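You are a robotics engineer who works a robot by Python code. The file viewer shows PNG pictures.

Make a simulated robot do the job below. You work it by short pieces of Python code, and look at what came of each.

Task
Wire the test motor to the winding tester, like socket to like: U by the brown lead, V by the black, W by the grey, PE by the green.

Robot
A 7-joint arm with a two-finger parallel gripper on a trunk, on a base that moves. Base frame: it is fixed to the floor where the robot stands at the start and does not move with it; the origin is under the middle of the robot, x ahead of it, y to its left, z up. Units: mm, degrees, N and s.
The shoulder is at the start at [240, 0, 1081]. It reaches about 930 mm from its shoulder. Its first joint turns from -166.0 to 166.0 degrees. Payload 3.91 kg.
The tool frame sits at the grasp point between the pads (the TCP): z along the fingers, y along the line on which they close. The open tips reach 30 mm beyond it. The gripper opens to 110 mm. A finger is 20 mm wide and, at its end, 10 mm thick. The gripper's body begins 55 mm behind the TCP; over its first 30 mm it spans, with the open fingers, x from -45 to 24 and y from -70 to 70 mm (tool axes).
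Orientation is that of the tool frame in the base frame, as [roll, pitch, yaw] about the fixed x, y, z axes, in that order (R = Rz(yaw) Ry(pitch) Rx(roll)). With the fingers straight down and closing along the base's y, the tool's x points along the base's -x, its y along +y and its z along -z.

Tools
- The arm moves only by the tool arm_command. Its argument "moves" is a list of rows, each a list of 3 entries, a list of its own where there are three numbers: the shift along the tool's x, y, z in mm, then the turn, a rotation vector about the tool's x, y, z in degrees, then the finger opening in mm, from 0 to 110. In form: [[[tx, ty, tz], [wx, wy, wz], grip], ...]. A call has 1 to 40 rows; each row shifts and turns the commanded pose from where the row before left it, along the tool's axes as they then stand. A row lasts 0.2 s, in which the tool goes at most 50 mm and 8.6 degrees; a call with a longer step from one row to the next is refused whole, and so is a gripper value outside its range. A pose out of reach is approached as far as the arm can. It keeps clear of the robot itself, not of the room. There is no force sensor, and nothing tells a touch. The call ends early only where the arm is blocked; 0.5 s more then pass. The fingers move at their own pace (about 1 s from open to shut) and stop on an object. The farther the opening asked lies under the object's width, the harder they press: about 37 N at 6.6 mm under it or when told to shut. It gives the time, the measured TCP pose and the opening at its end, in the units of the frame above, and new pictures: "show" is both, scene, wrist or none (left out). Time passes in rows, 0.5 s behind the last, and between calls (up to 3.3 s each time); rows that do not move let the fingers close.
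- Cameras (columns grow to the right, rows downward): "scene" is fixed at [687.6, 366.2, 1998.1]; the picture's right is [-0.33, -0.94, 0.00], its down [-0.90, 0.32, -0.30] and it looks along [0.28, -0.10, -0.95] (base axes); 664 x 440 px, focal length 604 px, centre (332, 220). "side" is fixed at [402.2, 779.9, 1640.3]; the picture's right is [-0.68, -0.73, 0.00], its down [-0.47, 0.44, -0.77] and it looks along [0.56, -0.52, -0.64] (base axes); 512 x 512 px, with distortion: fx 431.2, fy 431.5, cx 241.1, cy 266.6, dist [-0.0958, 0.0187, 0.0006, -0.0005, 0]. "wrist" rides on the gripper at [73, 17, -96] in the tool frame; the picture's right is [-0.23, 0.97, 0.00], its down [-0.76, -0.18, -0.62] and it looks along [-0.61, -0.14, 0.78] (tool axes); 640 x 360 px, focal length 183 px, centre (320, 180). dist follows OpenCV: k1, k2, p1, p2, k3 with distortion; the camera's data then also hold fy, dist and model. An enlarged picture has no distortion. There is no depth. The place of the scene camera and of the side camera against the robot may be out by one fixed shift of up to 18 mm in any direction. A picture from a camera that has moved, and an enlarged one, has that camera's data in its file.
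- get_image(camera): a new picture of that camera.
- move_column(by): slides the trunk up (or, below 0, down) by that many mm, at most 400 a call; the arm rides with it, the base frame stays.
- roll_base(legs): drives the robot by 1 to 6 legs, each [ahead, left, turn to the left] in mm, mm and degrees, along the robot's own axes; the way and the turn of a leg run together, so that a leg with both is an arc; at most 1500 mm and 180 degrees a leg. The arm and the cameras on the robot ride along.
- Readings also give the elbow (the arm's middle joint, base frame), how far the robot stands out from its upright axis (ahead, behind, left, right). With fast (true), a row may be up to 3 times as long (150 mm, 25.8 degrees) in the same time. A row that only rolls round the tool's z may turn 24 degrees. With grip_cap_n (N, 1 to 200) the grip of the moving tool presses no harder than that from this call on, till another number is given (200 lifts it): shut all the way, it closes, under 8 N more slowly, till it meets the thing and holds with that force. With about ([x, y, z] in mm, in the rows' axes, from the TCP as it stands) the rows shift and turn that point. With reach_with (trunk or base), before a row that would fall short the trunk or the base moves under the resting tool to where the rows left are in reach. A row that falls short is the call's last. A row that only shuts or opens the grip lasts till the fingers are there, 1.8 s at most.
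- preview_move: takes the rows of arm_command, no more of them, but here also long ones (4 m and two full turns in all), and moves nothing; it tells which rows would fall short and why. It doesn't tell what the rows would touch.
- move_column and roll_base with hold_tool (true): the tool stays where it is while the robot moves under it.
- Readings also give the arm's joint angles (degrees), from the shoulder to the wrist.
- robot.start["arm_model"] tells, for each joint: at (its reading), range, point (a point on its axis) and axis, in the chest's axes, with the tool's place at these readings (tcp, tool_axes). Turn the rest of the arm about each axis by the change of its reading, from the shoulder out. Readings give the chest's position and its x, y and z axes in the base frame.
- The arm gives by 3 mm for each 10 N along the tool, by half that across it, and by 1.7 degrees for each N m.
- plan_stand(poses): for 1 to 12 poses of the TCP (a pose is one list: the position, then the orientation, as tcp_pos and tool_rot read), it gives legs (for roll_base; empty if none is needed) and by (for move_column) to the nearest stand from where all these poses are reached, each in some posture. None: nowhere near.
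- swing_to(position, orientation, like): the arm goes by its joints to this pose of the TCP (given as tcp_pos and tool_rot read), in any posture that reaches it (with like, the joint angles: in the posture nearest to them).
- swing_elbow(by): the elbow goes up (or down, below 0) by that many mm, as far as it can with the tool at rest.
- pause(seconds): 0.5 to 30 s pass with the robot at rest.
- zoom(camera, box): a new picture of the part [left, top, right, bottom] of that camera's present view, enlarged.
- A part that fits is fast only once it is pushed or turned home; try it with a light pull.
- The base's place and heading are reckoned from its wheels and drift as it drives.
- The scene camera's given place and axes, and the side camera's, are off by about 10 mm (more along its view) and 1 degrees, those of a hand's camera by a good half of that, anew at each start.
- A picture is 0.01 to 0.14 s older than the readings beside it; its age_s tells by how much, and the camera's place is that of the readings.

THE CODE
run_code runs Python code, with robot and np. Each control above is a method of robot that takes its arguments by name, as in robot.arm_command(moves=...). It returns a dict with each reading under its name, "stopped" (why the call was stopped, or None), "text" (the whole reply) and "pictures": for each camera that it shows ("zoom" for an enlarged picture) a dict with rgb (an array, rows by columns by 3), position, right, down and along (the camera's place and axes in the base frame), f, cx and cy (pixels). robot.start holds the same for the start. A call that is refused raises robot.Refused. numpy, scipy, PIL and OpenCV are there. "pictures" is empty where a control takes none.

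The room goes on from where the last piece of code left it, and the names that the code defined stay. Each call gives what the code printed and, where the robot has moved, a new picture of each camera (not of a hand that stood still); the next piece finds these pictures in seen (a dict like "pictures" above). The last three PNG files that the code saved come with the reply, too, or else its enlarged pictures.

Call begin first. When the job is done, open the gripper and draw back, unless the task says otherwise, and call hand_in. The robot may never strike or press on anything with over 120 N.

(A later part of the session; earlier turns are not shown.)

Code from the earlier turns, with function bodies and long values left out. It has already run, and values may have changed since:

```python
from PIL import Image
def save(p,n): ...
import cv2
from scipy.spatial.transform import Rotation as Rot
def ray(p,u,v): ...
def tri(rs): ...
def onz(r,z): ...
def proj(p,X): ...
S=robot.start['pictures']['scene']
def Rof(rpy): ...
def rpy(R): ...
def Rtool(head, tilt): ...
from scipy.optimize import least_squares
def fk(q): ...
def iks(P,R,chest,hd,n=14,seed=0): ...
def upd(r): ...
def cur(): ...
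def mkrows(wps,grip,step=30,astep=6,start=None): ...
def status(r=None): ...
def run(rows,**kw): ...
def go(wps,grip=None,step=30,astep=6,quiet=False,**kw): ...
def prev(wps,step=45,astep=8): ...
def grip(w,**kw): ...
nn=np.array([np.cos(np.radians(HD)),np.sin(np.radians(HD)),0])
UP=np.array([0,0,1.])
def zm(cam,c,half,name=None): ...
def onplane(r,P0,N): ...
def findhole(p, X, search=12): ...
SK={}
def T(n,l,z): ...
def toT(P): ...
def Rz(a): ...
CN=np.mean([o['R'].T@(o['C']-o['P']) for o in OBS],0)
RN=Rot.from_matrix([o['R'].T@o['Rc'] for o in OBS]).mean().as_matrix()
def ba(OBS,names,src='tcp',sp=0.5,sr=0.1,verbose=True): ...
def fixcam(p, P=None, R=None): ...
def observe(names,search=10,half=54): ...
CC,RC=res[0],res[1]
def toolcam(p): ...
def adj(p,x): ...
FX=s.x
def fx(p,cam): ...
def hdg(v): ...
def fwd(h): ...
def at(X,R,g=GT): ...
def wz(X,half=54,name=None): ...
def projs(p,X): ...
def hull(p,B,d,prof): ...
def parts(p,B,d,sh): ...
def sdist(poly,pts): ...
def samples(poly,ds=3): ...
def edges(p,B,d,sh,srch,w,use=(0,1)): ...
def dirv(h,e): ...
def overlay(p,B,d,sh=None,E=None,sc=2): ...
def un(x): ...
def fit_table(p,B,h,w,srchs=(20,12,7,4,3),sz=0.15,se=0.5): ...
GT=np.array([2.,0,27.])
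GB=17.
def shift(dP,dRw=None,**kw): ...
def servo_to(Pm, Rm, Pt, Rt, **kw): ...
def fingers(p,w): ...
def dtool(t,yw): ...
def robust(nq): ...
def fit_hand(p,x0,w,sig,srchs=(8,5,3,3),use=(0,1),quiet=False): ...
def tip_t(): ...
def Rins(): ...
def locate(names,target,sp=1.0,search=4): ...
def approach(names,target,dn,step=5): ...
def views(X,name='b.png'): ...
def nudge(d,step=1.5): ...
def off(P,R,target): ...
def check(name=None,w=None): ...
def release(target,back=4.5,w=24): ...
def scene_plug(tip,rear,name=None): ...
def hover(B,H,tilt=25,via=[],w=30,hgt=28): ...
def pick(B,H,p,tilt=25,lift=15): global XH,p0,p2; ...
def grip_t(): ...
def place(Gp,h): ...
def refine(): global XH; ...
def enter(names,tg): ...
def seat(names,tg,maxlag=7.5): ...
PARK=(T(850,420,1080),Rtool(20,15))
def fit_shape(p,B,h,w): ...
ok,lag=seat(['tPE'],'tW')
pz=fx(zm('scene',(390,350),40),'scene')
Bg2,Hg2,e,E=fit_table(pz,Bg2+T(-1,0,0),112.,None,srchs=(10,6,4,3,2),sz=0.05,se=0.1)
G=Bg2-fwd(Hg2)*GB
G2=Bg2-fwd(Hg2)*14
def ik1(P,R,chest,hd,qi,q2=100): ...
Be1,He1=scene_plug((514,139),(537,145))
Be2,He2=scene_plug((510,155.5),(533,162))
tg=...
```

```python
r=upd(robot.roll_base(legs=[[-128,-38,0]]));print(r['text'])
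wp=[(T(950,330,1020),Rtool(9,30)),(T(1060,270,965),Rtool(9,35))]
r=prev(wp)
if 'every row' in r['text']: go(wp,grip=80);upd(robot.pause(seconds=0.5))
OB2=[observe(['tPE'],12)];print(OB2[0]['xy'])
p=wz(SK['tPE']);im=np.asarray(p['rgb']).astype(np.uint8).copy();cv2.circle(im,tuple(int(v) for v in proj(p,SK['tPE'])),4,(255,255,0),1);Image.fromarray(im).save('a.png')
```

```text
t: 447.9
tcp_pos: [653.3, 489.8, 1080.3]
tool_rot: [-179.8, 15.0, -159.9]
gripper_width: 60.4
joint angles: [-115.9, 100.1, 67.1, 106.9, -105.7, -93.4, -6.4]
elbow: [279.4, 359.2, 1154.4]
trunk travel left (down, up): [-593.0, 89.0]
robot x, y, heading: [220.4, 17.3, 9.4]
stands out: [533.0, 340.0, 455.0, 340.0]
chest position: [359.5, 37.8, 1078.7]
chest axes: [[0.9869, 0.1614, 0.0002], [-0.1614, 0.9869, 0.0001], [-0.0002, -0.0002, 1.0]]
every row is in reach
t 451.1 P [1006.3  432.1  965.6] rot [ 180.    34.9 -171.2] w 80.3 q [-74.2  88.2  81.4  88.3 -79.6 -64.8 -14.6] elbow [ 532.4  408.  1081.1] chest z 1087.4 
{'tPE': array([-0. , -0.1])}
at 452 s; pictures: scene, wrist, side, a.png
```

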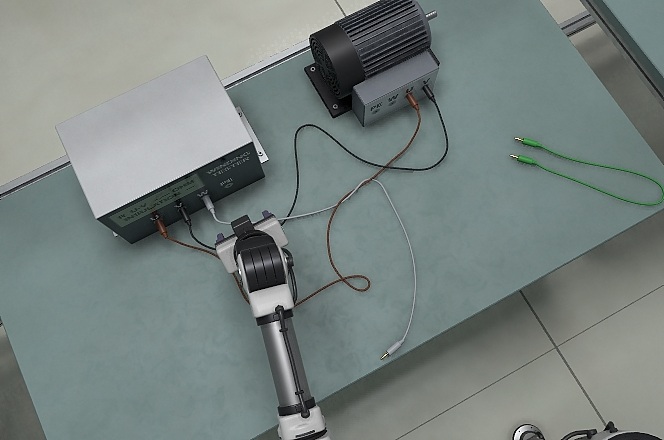

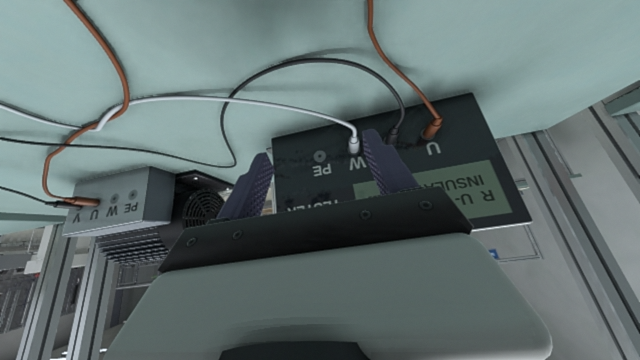

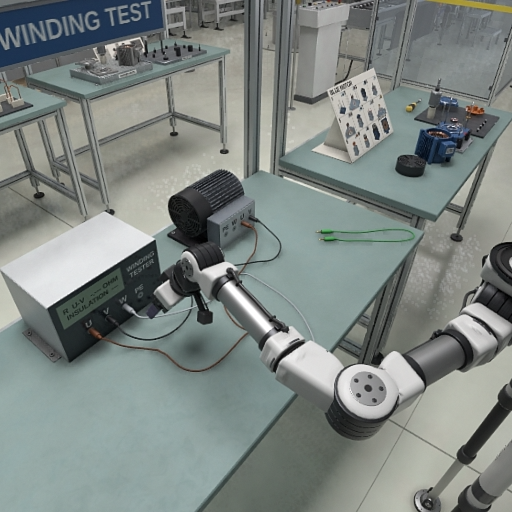

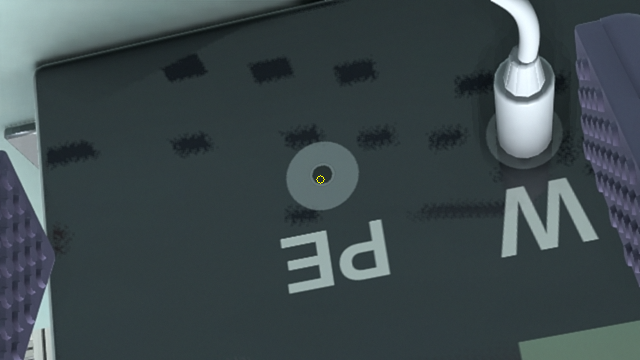

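```python
FREE=['tPE','mW','mPE']
for n,l,z,h,t in [(1100,260,1000,9,35),(1090,200,960,25,35),(1080,100,990,9,35),(1080,-60,980,9,35),(1110,-80,1000,9,35),(1090,-60,965,-5,35)]:
    go([(T(n,l,z),Rtool(h,t))],quiet=True);upd(robot.pause(seconds=0.5));status()
    o=observe(FREE,6);OB2.append(o);print(list(o['xy']))
def regi(OB):
    C0=T(1181,80,0)
    def tr(x,X): return Rz(x[2])@(X-C0)+C0+np.array([x[0],x[1],x[3]])
    def f(x):
        res=[x[3]/0.3]
        for j,o in enumerate(OB):
            Rn=o['Rc']@RN.T;Rm=Rot.from_matrix([Rn,o['R']]).mean().as_matrix();Pm=(o['P']+o['C']-Rn@CN)/2
            e=x[4+6*j:10+6*j];R=Rm@Rot.from_rotvec(np.radians(e[3:])).as_matrix();P=Pm+e[:3]
            res+=list(e[:3]/.45)+list(e[3:]/.06)
            for n,xy in o['xy'].items():
                d=RC.T@(R.T@(tr(x,SK[n])-P)-CC);res+=list((d[:2]/d[2]-xy)/0.0006)
        return np.array(res)
    s=least_squares(f,np.zeros(4+6*len(OB)));sd=np.sqrt(np.diag(np.linalg.inv(s.jac.T@s.jac)))
    print(np.round(s.x[:4],2).tolist(),np.round(sd[:4],2).tolist(),s.cost)
    return s.x[:4],tr
xr,tr=regi(OB2)
```

```text
t 452.9 P [1045.2  431.1 1000.8] rot [-179.8   35.3 -170.6] w 80.3 q [-67.5  90.7  78.7  80.2 -81.  -66.8 -13.6] elbow [ 573.6  399.  1099.9] chest z 1087.4 
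['tPE', 'mW', 'mPE']
t 454.9 P [1045.6  366.2  960.2] rot [ 179.8   35.  -155.2] w 80.3 q [-65.3  90.   84.3  92.3 -65.8 -70.2 -45.7] elbow [ 585.5  390.5 1091.5] chest z 1087.4 
['tPE', 'mW', 'mPE']
t 456.8 P [1052.2  265.7  989.3] rot [-179.7   34.8 -170.7] w 80.3 q [-62.1  92.3  80.3  98.7 -72.6 -71.2 -38.9] elbow [ 605.9  384.8 1095.7] chest z 1077.2 
['tPE', 'mW', 'mPE']
t 459.0 P [1075.3  112.2  980.3] rot [ 179.6   35.2 -171. ] w 80.3 q [-46.5  92.8  83.4 102.6 -64.5 -76.6 -58.3] elbow [ 690.2  330.  1106.6] chest z 1086.7 
['tPE', 'mW', 'mPE']
t 460.3 P [1107.5   94.7 1000.5] rot [-179.7   35.  -171.2] w 80.3 q [-40.6  93.9  81.7  94.6 -66.3 -77.1 -55.3] elbow [ 716.7  305.6 1114.7] chest z 1086.7 
['mW', 'mPE']
t 461.8 P [1085.7  109.8  965. ] rot [-179.9   35.1  175. ] w 80.3 q [-47.9  90.3  82.8  99.8 -69.6 -69.4 -40.3] elbow [ 682.4  337.4 1087.7] chest z 1080.9 
['mW', 'mPE']
[-0.75, 0.9, 0.21, -0.04] [0.24, 0.19, 0.05, 0.17] 9.79451890266485
at 462 s; pictures: scene, wrist, side, 1088_zoom.png, 1092_zoom.png, 1093_zoom.png
```

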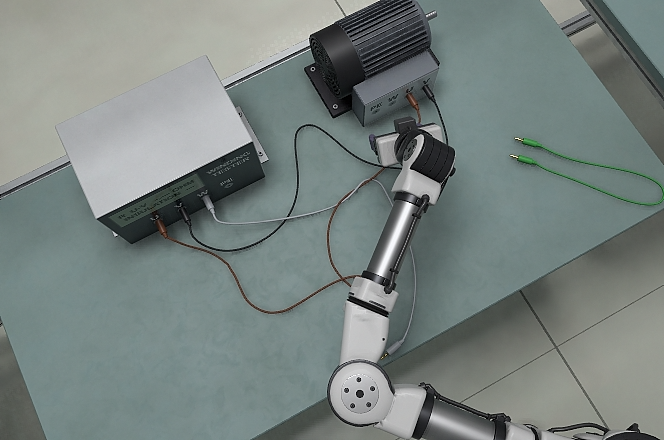

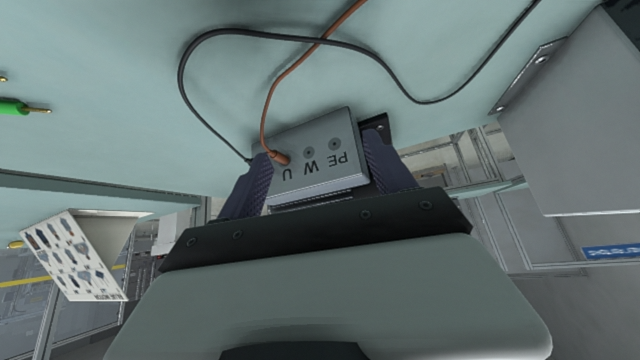

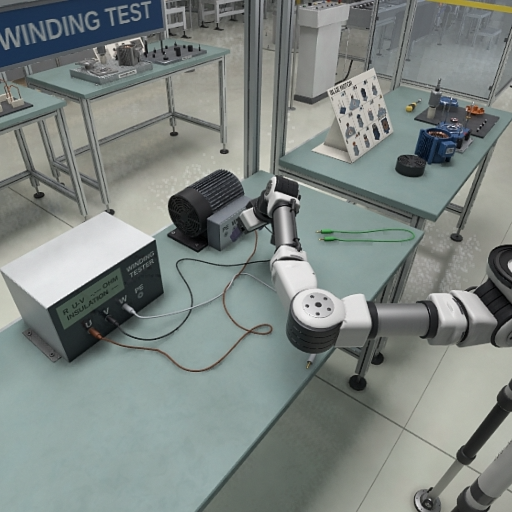

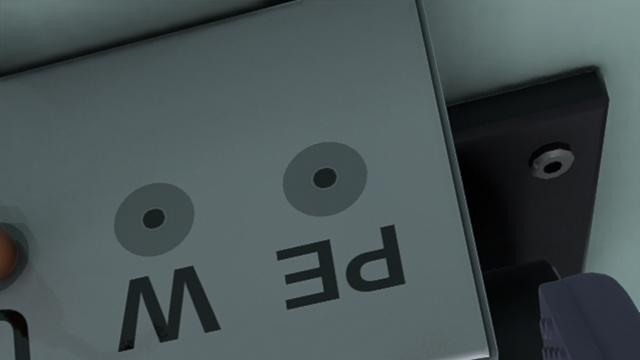

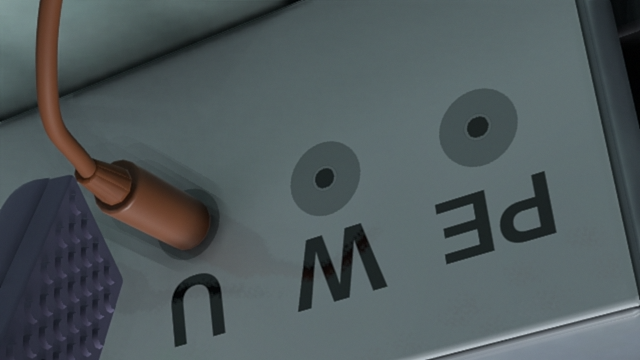

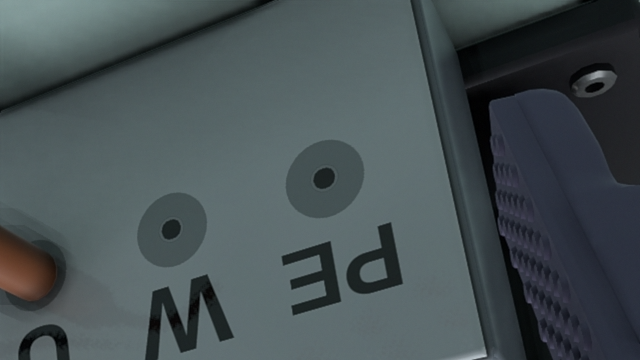

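```python
C0_=T(1181,80,0)
def trX(X): return Rz(xr[2])@(np.array(X)-C0_)+C0_+np.array([xr[0],xr[1],0])
SK={k:trX(v) for k,v in SK.items()}
Bg2=trX(Bg2);Hg2+=xr[2]
HD=9.0+xr[2];nn=fwd(HD);ll=np.cross(UP,nn)
def fx(p,cam):
    p=adj(p,FX[:6] if cam=='scene' else FX[6:12]);p['position']=trX(p['position'])
    for k in('right','down','along'):p[k]=Rz(xr[2])@p[k]
    return p
SS=fx(S,'scene')
r=upd(robot.swing_elbow(by=50));status()
o=hover(Bg2,Hg2,via=[(T(980,50,1020),Rtool(30,25)),(T(850,120,1000),Rtool(80,25))],w=26)
```

```text
t 462.8 P [1086.2  111.3  963.2] rot [-179.9   35.   174.8] w 80.3 q [-48.4  98.6  89.7  99.7 -75.5 -61.6 -43. ] elbow [ 676.3  336.1 1133.8] chest z 1080.7 
every row is in reach
t 468.0 P [735.4 231.4 912.9] rot [179.9  25.2 -69.8] w 26.2 q [ -76.9  107.4   93.8  138.2  -90.7  -98.3 -160.9] elbow [ 516.6  396.1 1189.8] chest z 1083.4 
plug B [727.7 260.1 857.4] h 110.0 e 0.0 res 0.30 [127, 57]
at 469 s; pictures: scene, wrist, side, a.png
```

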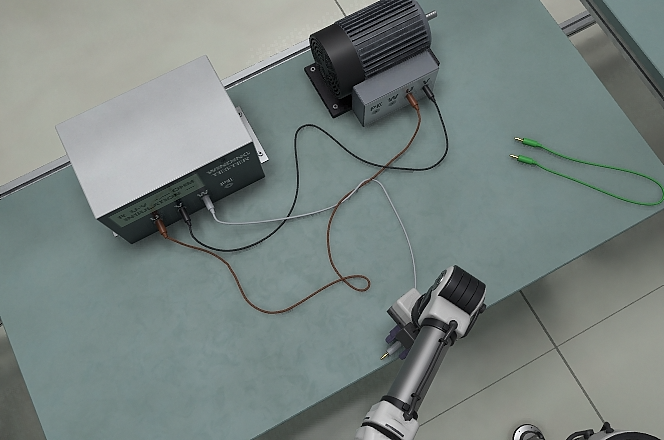

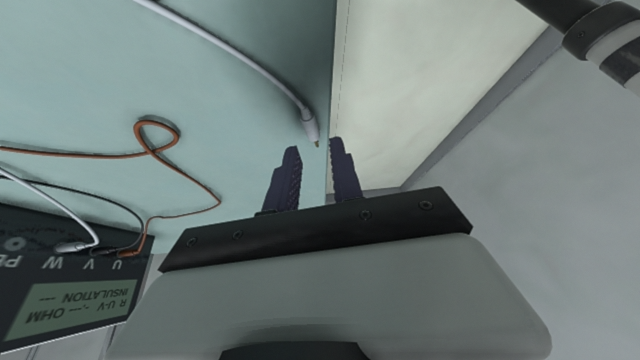

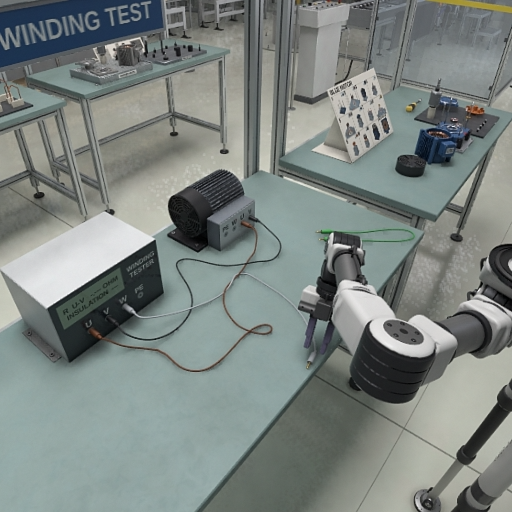

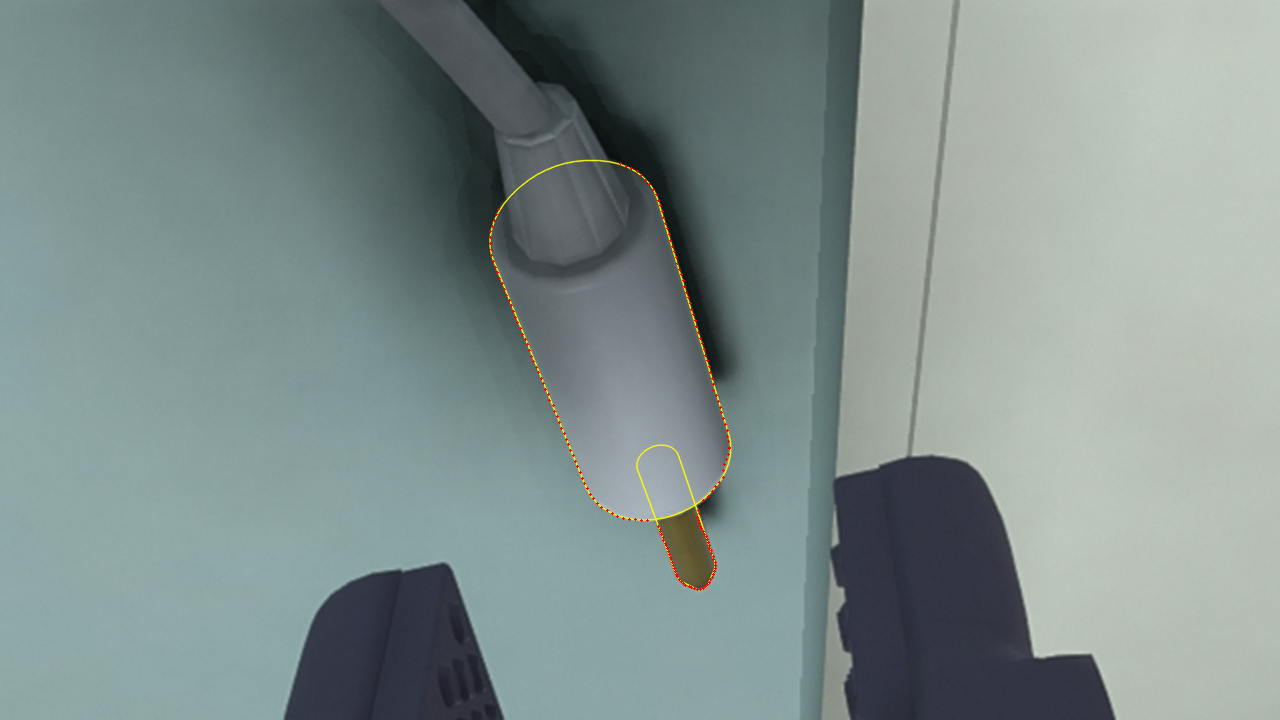

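```python
pick(*o)
P,R=cur();g=grip_t()
wp=[(P+UP*40,R),at(T(840,20,930),Rtool(85,25),g),at(T(900,-110,935),Rtool(45,25),g),at(T(1000,-135,935),Rtool(15,25),g),at(SK['mW']-nn*75+UP*20,Rins(),tip_t()),at(SK['mW']-nn*45,Rins(),tip_t())]
r=prev(wp)
if 'every row' in r['text']: go(wp,step=10,astep=4)
upd(robot.pause(seconds=0.5));x=check('b.png');P,R=locate(['mPE'],'mW')
```

```text
t 470.1 P [736.7 234.  885.8] rot [179.9  25.2 -69.8] w 26.2 q [ -76.2  105.3   98.   138.   -86.6  -97.1 -161.7] elbow [ 521.6  399.6 1173.1] chest z 1083.4 
plug B [727.6 258.  857.3] h 110.0 e -0.3 res 0.30 [127, 45]
t 471.2 P [738.5 232.6 883.4] rot [179.9  25.2 -69.8] w 26.2 q [ -75.6  105.    98.6  137.8  -86.1  -97.1 -162.1] elbow [ 522.3  400.2 1169.4] chest z 1083.4 
in hand [-14.13, 0.33, 35.63, 25.15, -0.18] tip [-30.25, 0.27, 43.2] grip [1.25, 0.38, 28.41] res 0.22 [125, 42]
t 471.8 P [738.4 232.5 883.4] rot [-179.9   25.1  -70.3] w 17.0 q [ -75.6  105.    98.6  137.9  -85.9  -97.  -161.7] elbow [ 522.7  399.2 1171.5] chest z 1083.4 
t 472.4 P [738.4 232.5 883.4] rot [-179.9   25.1  -70.3] w 11.5 q [ -75.6  105.    98.6  137.9  -85.9  -97.  -161.7] elbow [ 522.7  399.2 1171.5] chest z 1083.4 
t 473.3 P [738.3 232.5 899.6] rot [-179.8   25.1  -70.3] w 11.5 q [ -76.4  105.9   96.   138.   -88.1  -97.9 -160.9] elbow [ 518.1  397.  1176.8] chest z 1083.5 
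in hand [-14.29, 0.18, 35.99, 25.35, 0.08] tip [-30.38, 0.2, 43.61] grip [1.07, 0.15, 28.71] res 0.35 [29, 0]
every row is in reach
t 485.4 P [1093.6   68.7  927.1] rot [-179.7   25.6 -170.5] w 11.5 q [-37.   98.2  93.4  92.5 -76.4 -72.  -59.2] elbow [ 729.   288.  1128.7] chest z 1079.7 
in hand [-14.37, 0.26, 36.2, 25.66, 0.57] tip [-30.42, 0.44, 43.9] grip [0.95, 0.09, 28.84] res 0.21 [27, 0]
seen ['mPE'] corr [-0.22, 0.57, -0.4] cost 0.3 | tip-socket (n,l,z) [-45.22, 3.03, 0.14] head 0.26 elev 0.25
at 486 s; pictures: scene, wrist, side, a.png, b.png
```

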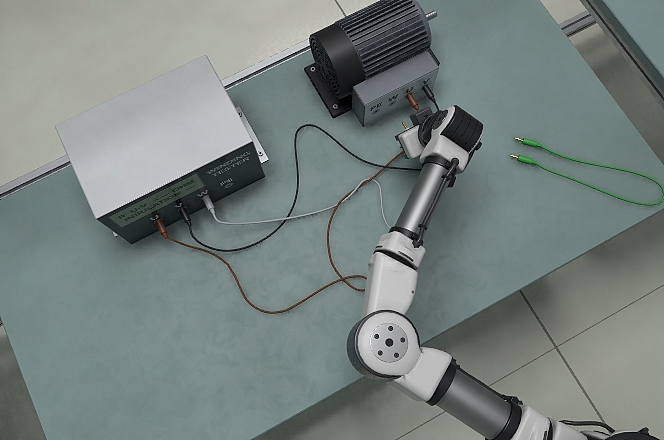

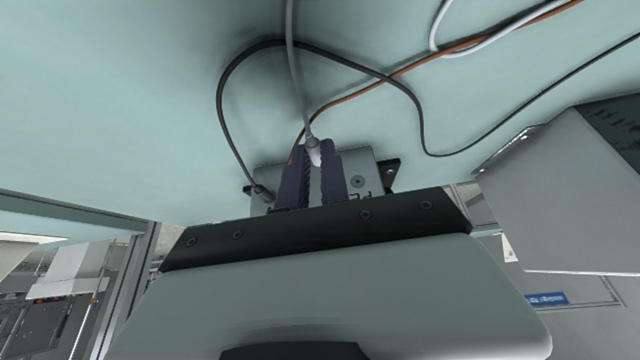

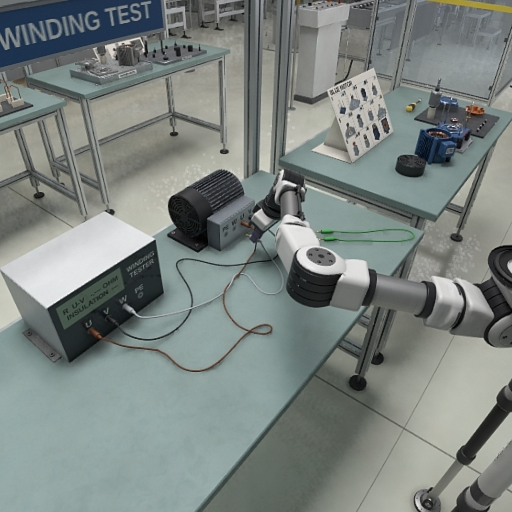

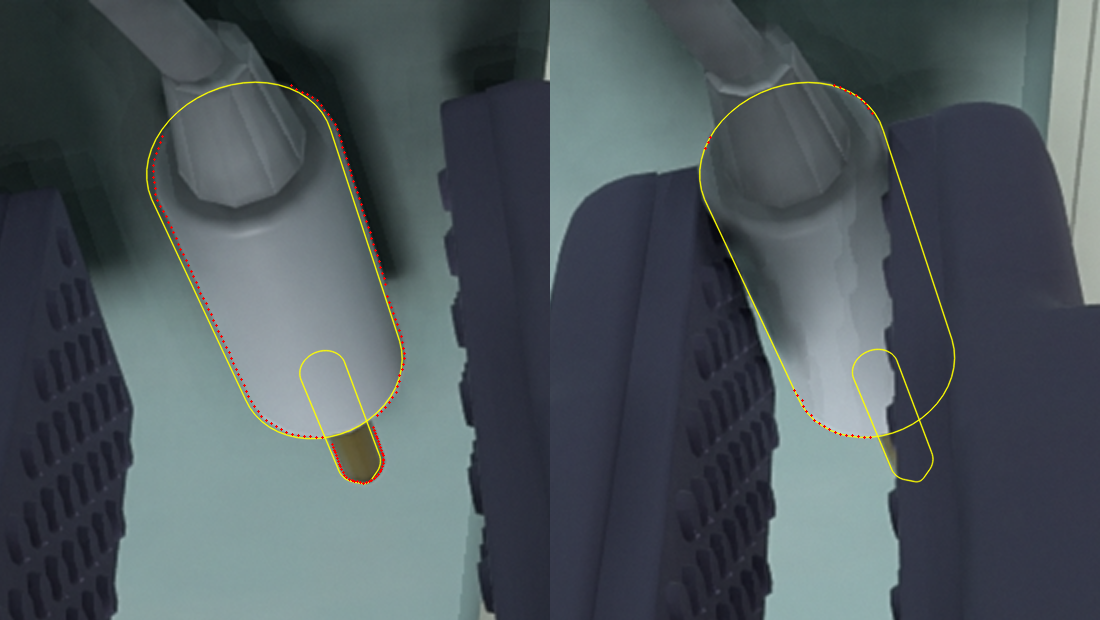

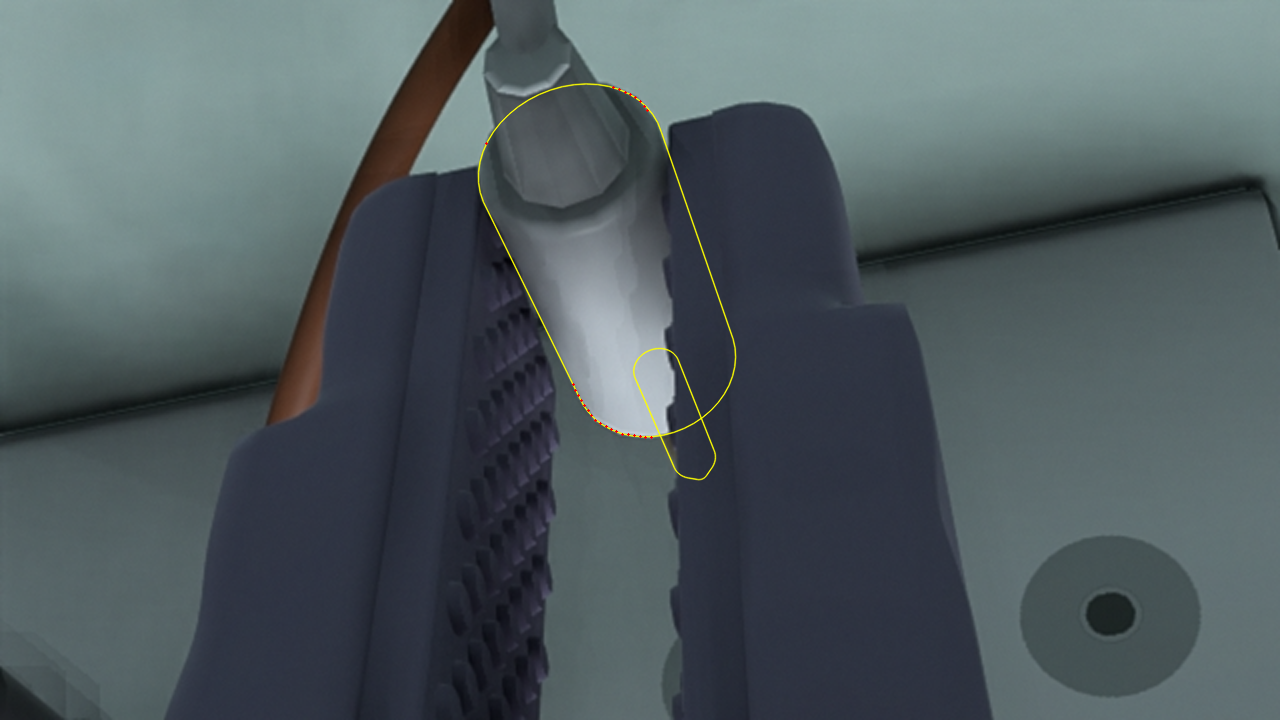

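```python
XH=np.array([-14.12,0.12,35.68,25.25,0.05])
print(enter(['mPE'],'mW'))
```

```text
seen ['mPE'] corr [-0.22, 0.57, -0.4] cost 0.3 | tip-socket (n,l,z) [-45.51, 2.97, 0.37] head 0.23 elev 0.34
t 488.0 P [1118.1   70.5  926.8] rot [-180.    25.2 -170.7] w 11.5 q [-33.6  98.3  93.9  85.6 -78.  -71.6 -55.5] elbow [ 742.8  270.4 1129.3] chest z 1077.8 
seen ['mPE'] corr [0.08, -0.67, 0.01] cost 0.2 | tip-socket (n,l,z) [-19.95, 0.06, 0.0] head 0.26 elev -0.04
t 489.8 P [1134.2   72.8  927.3] rot [-180.    25.2 -171. ] w 11.5 q [-32.   97.6  93.7  81.7 -78.2 -71.4 -52.6] elbow [ 749.7  265.3 1122.3] chest z 1077.8 
seen ['mPE'] corr [-0.21, 0.08, -0.36] cost 0.1 | tip-socket (n,l,z) [-5.08, 0.09, -0.17] head -0.19 elev -0.08
t 491.3 P [1136.3   72.7  926.4] rot [-180.    25.2 -171. ] w 11.5 q [-31.6  97.4  93.6  80.8 -78.3 -71.4 -52.1] elbow [ 748.3  259.8 1124.8] chest z 1077.8 
seen ['mPE'] corr [0.04, 0.23, 0.11] cost 0.0 | tip-socket (n,l,z) [-1.6, -0.12, -0.41] head -0.19 elev -0.06
t 493.1 P [1142.4   72.9  927.3] rot [ 179.9   25.1 -170.9] w 11.5 q [-30.7  97.2  94.3  79.1 -78.4 -70.8 -51.5] elbow [ 755.6  257.4 1127.8] chest z 1083.4 
seen ['mPE'] corr [0.12, 0.34, 0.26] cost 0.1 | tip-socket (n,l,z) [3.94, -0.23, 0.58] head -0.06 elev -0.16
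in hand [-14.41, 0.18, 36.23, 26.16, 0.47] tip [-30.39, 0.33, 44.08] grip [0.85, 0.04, 28.74] res 0.23 [27, 0]
True
at 493 s; pictures: scene, wrist, side, a.png, b.png
```

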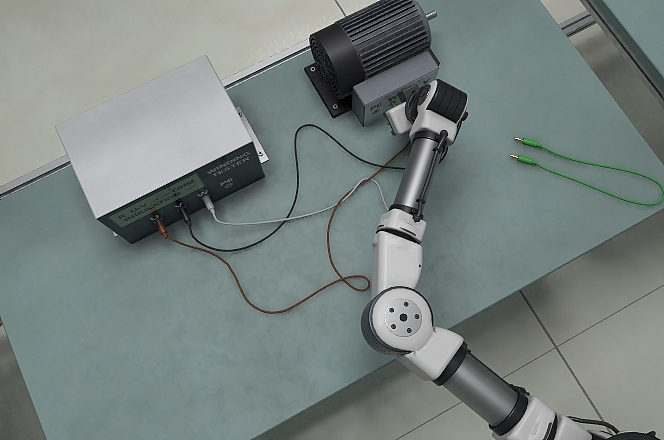

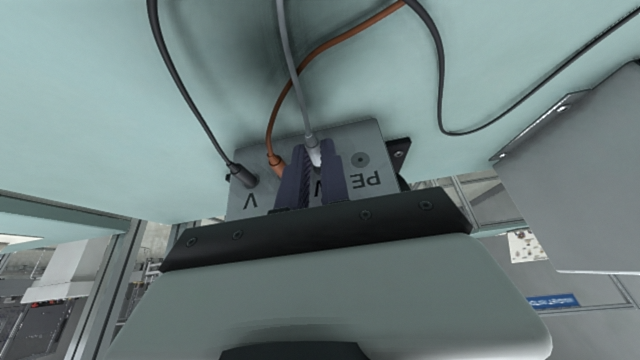

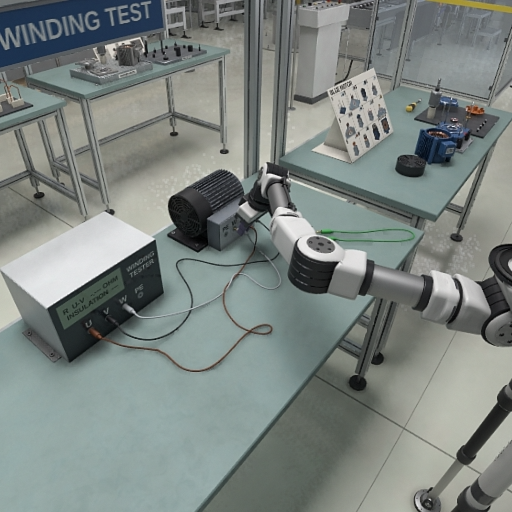

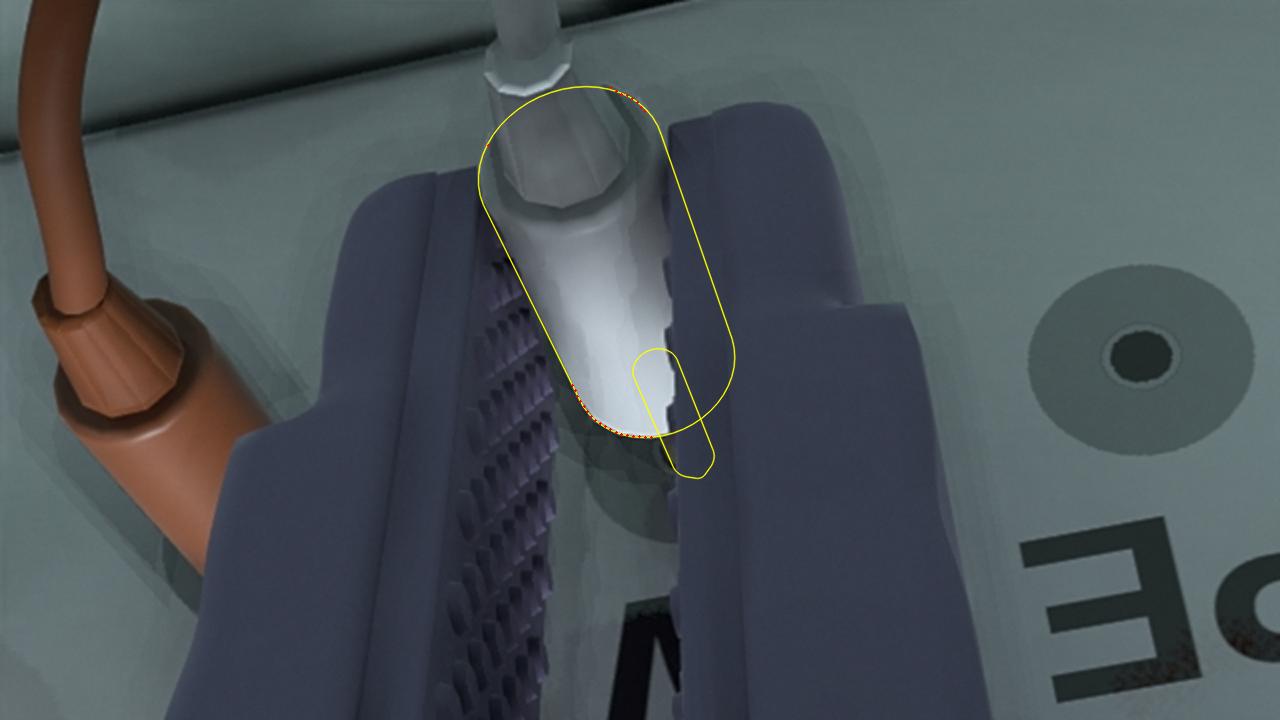

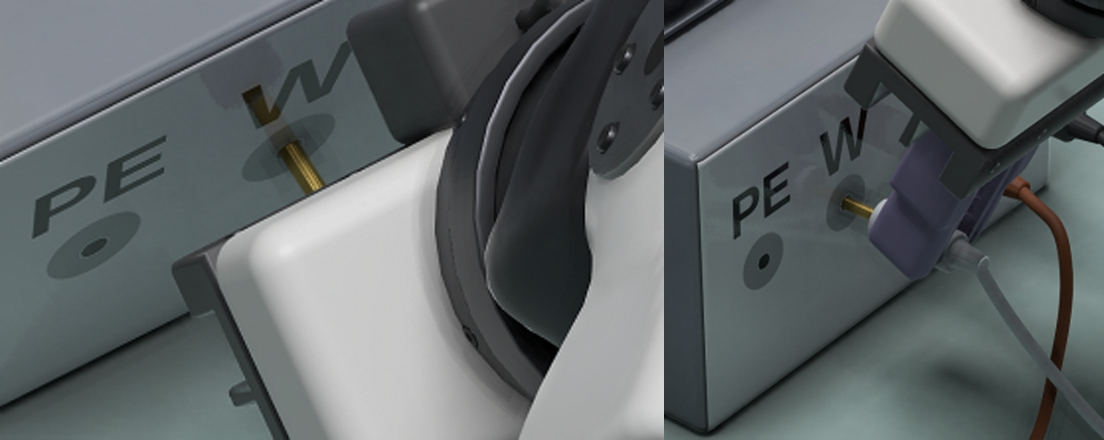

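```python
ok,lag=seat(['mPE'],'mW');print(ok,lag)
if ok:
    release('mW',back=lag-1,w=20)
    PARK=(T(800,350,1080),Rtool(20,15))
    go([(T(1060,-100,1030),Rtool(9,25)),(T(900,200,1080),Rtool(15,20)),PARK])
    s3=fx(zm('scene',(560,190),104,'c.png'),'scene')
```

```text
seen ['mPE'] corr [0.12, 0.33, 0.26] cost 0.1 | tip-socket (n,l,z) [3.94, -0.23, 0.58] head -0.06 elev -0.16
t 494.7 P [1148.7   74.8  927.4] rot [ 180.    25.  -170.9] w 11.5 q [-30.   97.   94.2  77.5 -78.7 -70.9 -50.6] elbow [ 758.7  250.8 1124.6] chest z 1083.5 
seen ['mPE'] corr [-0.14, 0.36, -0.16] cost 0.1 | tip-socket (n,l,z) [10.15, -0.07, -0.08] head 0.00 elev -0.30
      cmd 8.9 depth 10.1 lag -1.2
t 496.1 P [1150.4   75.5  928.1] rot [-180.    24.8 -171. ] w 11.5 q [-29.6  96.8  94.1  76.6 -78.9 -70.9 -49.8] elbow [ 760.8  253.9 1126.6] chest z 1083.5 
seen ['mPE'] corr [-0.12, -0.18, -0.22] cost 0.0 | tip-socket (n,l,z) [12.15, -0.09, 0.24] head -0.12 elev -0.47
      cmd 12.9 depth 12.2 lag 0.8
t 497.2 P [1152.8   74.5  928.3] rot [ 180.    24.7 -170.9] w 11.5 q [-29.2  96.7  94.   75.8 -79.1 -71.2 -49.4] elbow [ 758.5  252.2 1122. ] chest z 1083.5 
seen ['mPE'] corr [-0.4, 0.64, -0.5] cost 0.4 | tip-socket (n,l,z) [13.38, -0.14, 0.35] head -0.03 elev -0.64
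      cmd 15.9 depth 13.4 lag 2.6
t 498.4 P [1154.9   74.9  927.5] rot [ 179.9   24.7 -170.9] w 11.5 q [-28.8  96.6  94.   75.1 -79.1 -71.2 -49.1] elbow [ 761.7  246.9 1121.4] chest z 1083.5 
seen ['mPE'] corr [-0.3, 1.02, -0.26] cost 0.6 | tip-socket (n,l,z) [15.7, -0.15, 0.46] head 0.04 elev -0.63
      cmd 18.4 depth 15.7 lag 2.7
t 499.5 P [1155.8   75.6  927.8] rot [ 179.9   24.7 -170.9] w 11.5 q [-28.7  96.5  93.9  74.5 -79.1 -71.1 -48.7] elbow [ 761.6  245.9 1121.1] chest z 1083.5 
seen ['mPE'] corr [-0.0, -0.14, -0.03] cost 0.0 | tip-socket (n,l,z) [17.74, -0.08, 0.31] head 0.03 elev -0.62
      cmd 20.4 depth 17.7 lag 2.7
t 500.6 P [1156.3   75.7  928. ] rot [ 179.9   24.3 -170.9] w 11.5 q [-28.3  96.5  93.9  73.9 -79.3 -71.5 -48.3] elbow [ 763.5  247.6 1122. ] chest z 1083.1 
seen ['mPE'] corr [-0.02, -0.31, -0.09] cost 0.1 | tip-socket (n,l,z) [17.6, -0.16, 0.56] head -0.00 elev -0.94
      cmd 22.4 depth 17.6 lag 4.8
in hand [-14.4, 0.16, 36.29, 26.28, 0.37] tip [-30.36, 0.27, 44.17] grip [0.85, 0.05, 28.76] res 0.37 [25, 0]
t 502.4 P [1156.5   74.8  927.9] rot [-179.9   25.3 -171. ] w 11.5 q [-29.2  96.4  93.8  75.6 -78.2 -70.6 -49.4] elbow [ 760.   250.5 1119. ] chest z 1083.4 
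seen ['mPE'] corr [-0.17, 0.39, -0.19] cost 0.1 | tip-socket (n,l,z) [17.48, -0.16, 0.69] head -0.16 elev 0.09
t 504.1 P [1156.2   76.3  929. ] rot [ 179.8   24.3 -171. ] w 11.5 q [-28.4  96.2  93.6  74.  -79.  -71.6 -48.2] elbow [ 763.5  247.4 1121.5] chest z 1083.7 
seen ['mPE'] corr [-0.21, 0.36, -0.25] cost 0.1 | tip-socket (n,l,z) [17.37, -0.17, 0.61] head -0.09 elev -0.90
home 17.6, under pull 17.5, pressed again 17.4
in hand [-14.42, 0.15, 36.24, 26.19, 0.32] tip [-30.39, 0.25, 44.1] grip [0.83, 0.05, 28.74] res 0.32 [25, 0]
True 4.840046434373338
t 505.5 P [1155.9   76.3  928.7] rot [ 179.9   24.8 -171. ] w 11.5 q [-28.8  96.2  93.6  74.8 -78.4 -71.3 -48.8] elbow [ 763.   249.2 1118.4] chest z 1084.3 
t 506.4 P [1158.1   75.3  927.3] rot [ 179.8   24.8 -171. ] w 19.6 q [-28.5  96.1  93.6  74.2 -78.4 -71.2 -48.6] elbow [ 762.3  243.3 1120.9] chest z 1084.3 
t 507.5 P [1141.3   74.   961.7] rot [ 179.8   24.9 -171. ] w 19.6 q [-30.8  99.4  91.6  78.6 -80.6 -74.  -50.2] elbow [ 749.8  256.  1141.5] chest z 1083.9 
t 508.9 P [1141.8   73.7  961.5] rot [ 179.8   24.8 -171. ] w 59.6 q [-30.7  99.4  91.6  78.5 -80.7 -74.  -50.1] elbow [ 753.5  257.4 1141.2] chest z 1083.9 
barrel front - socket [ 1.  -0.5 -0.1] [ 9.5 -0.9]
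t 514.0 P [ 733.8  474.4 1080.1] rot [-179.6   15.1 -160.2] w 59.6 q [-103.7   99.5   68.   103.3 -101.6  -94.   -13.6] elbow [ 350.4  391.7 1152.5] chest z 1080.6
at 514 s; pictures: scene, wrist, side, a.png, c.png
```

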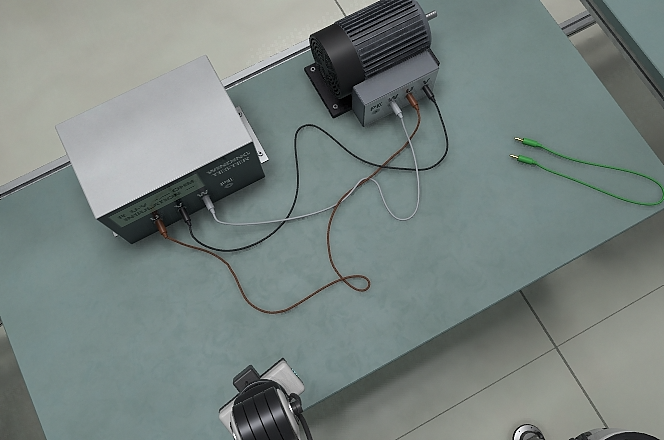

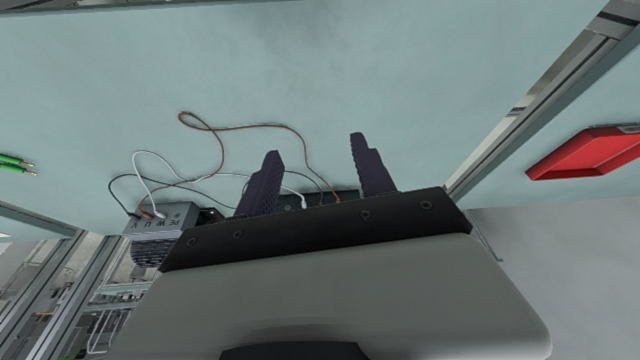

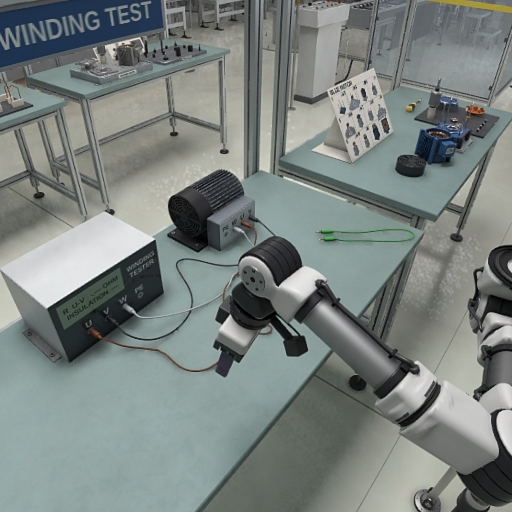

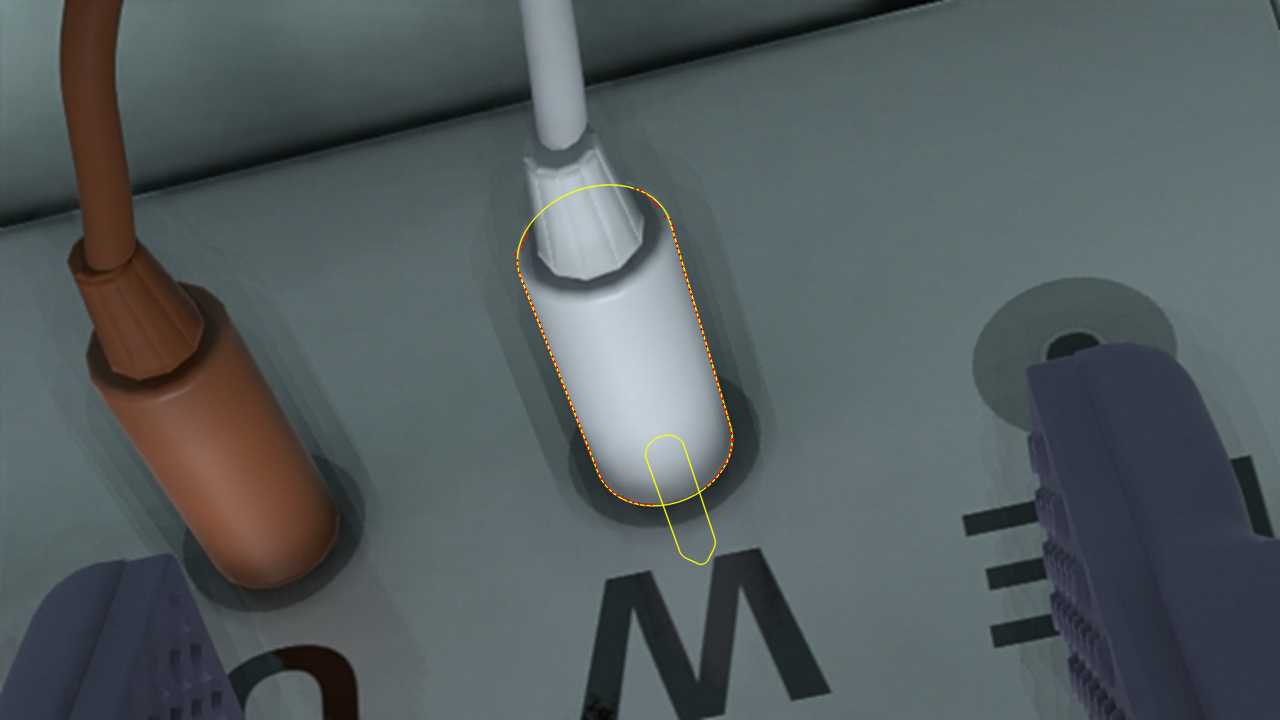

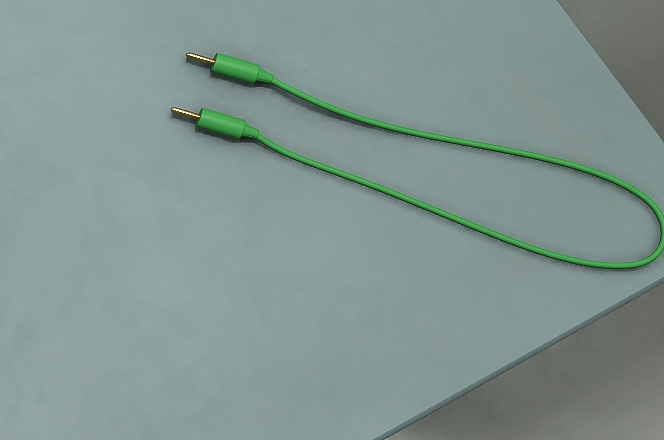

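```python
SH=dict(rb=6.42,Lb=28.3,rp=1.85,Lp=17.8)
Be2,He2=scene_plug((510,155.5),(533,162))
o=hover(Be2,He2,via=[(T(900,100,1050),Rtool(15,20)),(T(930,-200,1020),Rtool(35,25))],w=26)
if o: fit_shape(o[2],o[0],o[1],26)
```

```text
plug B [1003.4 -127.4  857.4] h 52.3 e -0.0 res 0.14 [65, 68]
   table frame [ 970.1 -286.3  857.4]
every row is in reach
t 520.0 P [ 988.1 -146.6  906.6] rot [ 179.9   25.4 -127.7] w 25.7 q [  -6.4  102.5  100.7   92.5  -82.   -94.7 -127.9] elbow [ 807.7  114.5 1153.9] chest z 1080.9 
plug B [1003.4 -125.8  857.5] h 52.2 e 0.3 res 0.36 [129, 58]
[1003.56, -125.59, 52.19, 6.46, 28.96] 0.26
at 520 s; pictures: scene, wrist, side, a.png
```

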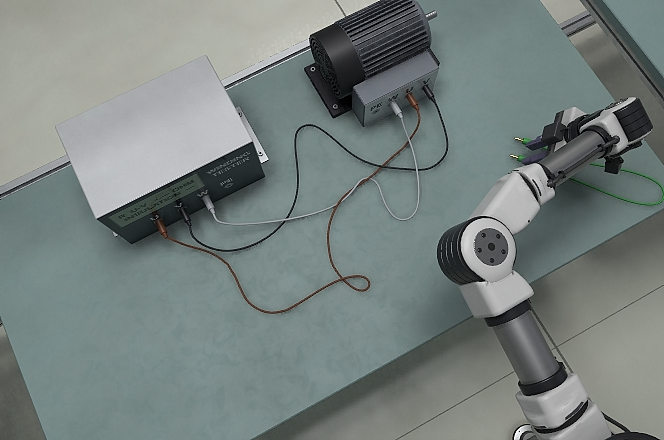

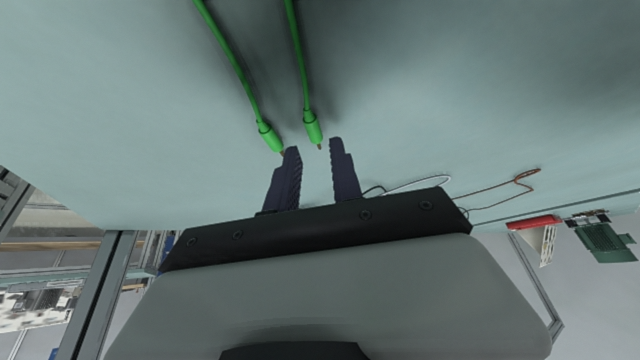

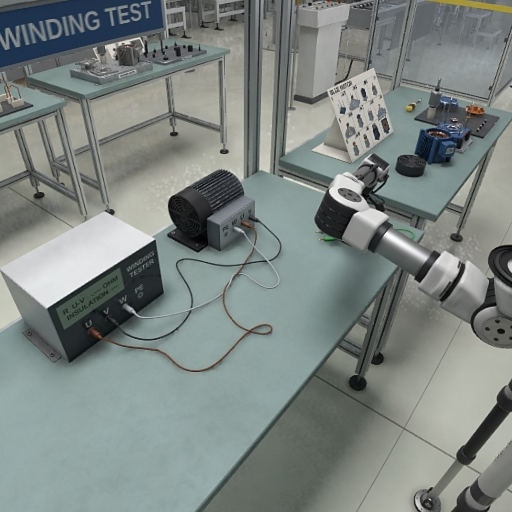

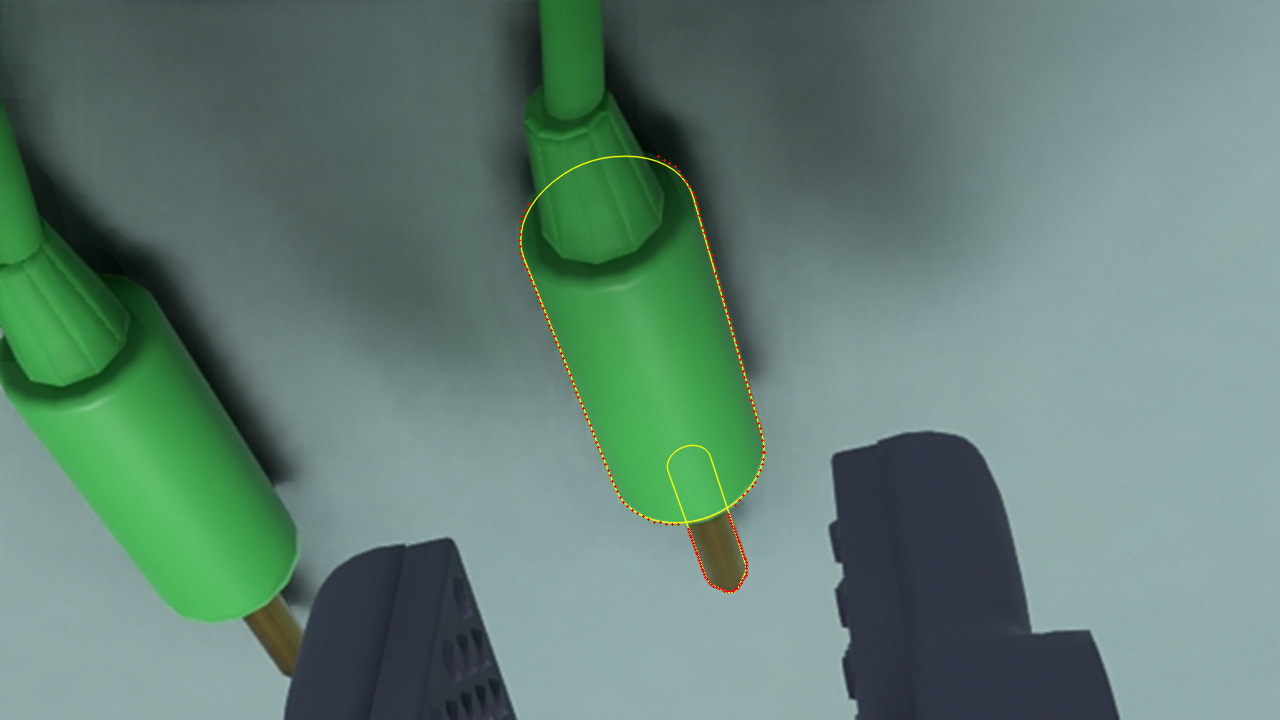

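```python
SH=dict(rb=6.44,Lb=28.5,rp=1.85,Lp=17.8)
pick(*o)
P,R=cur();g=grip_t()
wp=[(P+UP*12,R),at(T(925,-220,885),Rtool(65,25),g),at(T(880,-150,880),Rtool(70,25),g)]
r=prev(wp)
if 'every row' in r['text']:
    go(wp,step=8,astep=4);place(T(880,-145,0),70)
    go([(T(900,-100,1020),Rtool(40,20)),(T(850,100,1080),Rtool(20,15))])
```

```text
t 521.7 P [ 987.4 -146.6  888.9] rot [-180.    25.  -127.7] w 25.7 q [  -6.3  101.6  102.1   92.8  -81.5  -93.  -128.8] elbow [ 810.5  117.4 1143.7] chest z 1079.4 
plug B [1002.9 -125.2  857.4] h 52.2 e 0.2 res 0.25 [127, 48]
t 523.0 P [ 986.6 -146.7  880.1] rot [-180.    25.  -127.7] w 25.7 q [  -6.2  101.   102.4   92.8  -81.   -92.7 -129. ] elbow [ 808.8  117.4 1141.8] chest z 1079.4 
in hand [-13.1, 0.17, 33.92, 24.82, -0.21] tip [-29.26, 0.11, 41.4] grip [2.33, 0.23, 26.79] res 0.25 [127, 44]
t 523.5 P [ 986.5 -146.6  880. ] rot [-179.9   25.  -128.1] w 16.6 q [  -6.4  101.   102.4   93.   -80.9  -92.5 -128.6] elbow [ 811.5  118.9 1142.5] chest z 1079.4 
t 524.1 P [ 986.6 -146.6  880. ] rot [-179.9   25.  -128.1] w 11.3 q [  -6.4  101.   102.4   93.   -80.9  -92.5 -128.6] elbow [ 811.5  118.9 1142.5] chest z 1079.4 
t 525.0 P [ 986.9 -147.5  897. ] rot [-179.9   25.  -128.1] w 11.3 q [  -6.6  101.9  101.1   93.   -81.7  -93.7 -128. ] elbow [ 807.8  119.1 1149.8] chest z 1079.4 
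in hand [-13.1, 0.03, 34.08, 24.91, 0.11] tip [-29.25, 0.07, 41.58] grip [2.31, 0.0, 26.92] res 0.31 [28, 0]
every row is in reach
t 530.8 P [891.  -16.7 907.4] rot [ 179.9   25.1 -110. ] w 11.3 q [ -28.1  105.8   98.1  118.2  -87.6  -97.2 -149.3] elbow [ 754.7  237.9 1175.4] chest z 1082.2 
t 531.5 P [887.9  -9.6 891.6] rot [-179.9   25.  -109.8] w 11.3 q [ -28.7  104.6   99.6  118.8  -85.7  -96.3 -149.7] elbow [ 755.8  242.  1167.7] chest z 1082.2 
t 533.4 P [890.8 -11.1 883.8] rot [ 179.8   25.  -109.9] w 11.3 q [ -28.2  103.8  100.5  118.6  -84.8  -96.  -150.1] elbow [ 760.1  239.9 1160.8] chest z 1082.2 
t 533.9 P [890.8 -11.1 883.8] rot [ 179.9   25.  -110.4] w 25.6 q [ -28.3  103.8  100.5  118.8  -84.6  -95.9 -149.7] elbow [ 760.1  239.9 1160.8] chest z 1082.2 
t 535.3 P [886.7 -12.  934.7] rot [ 179.9   25.  -110.4] w 25.6 q [ -29.8  107.8   94.5  118.5  -90.4  -98.9 -147.2] elbow [ 744.1  245.  1188.1] chest z 1080.3 
t 538.6 P [ 824.5  235.  1079. ] rot [-179.6   15.  -159.5] w 25.6 q [ -80.6   99.2   62.3  123.  -100.9  -99.   -56.6] elbow [ 488.7  405.9 1156. ] chest z 1082.7
at 539 s; pictures: scene, wrist, side, a.png
```

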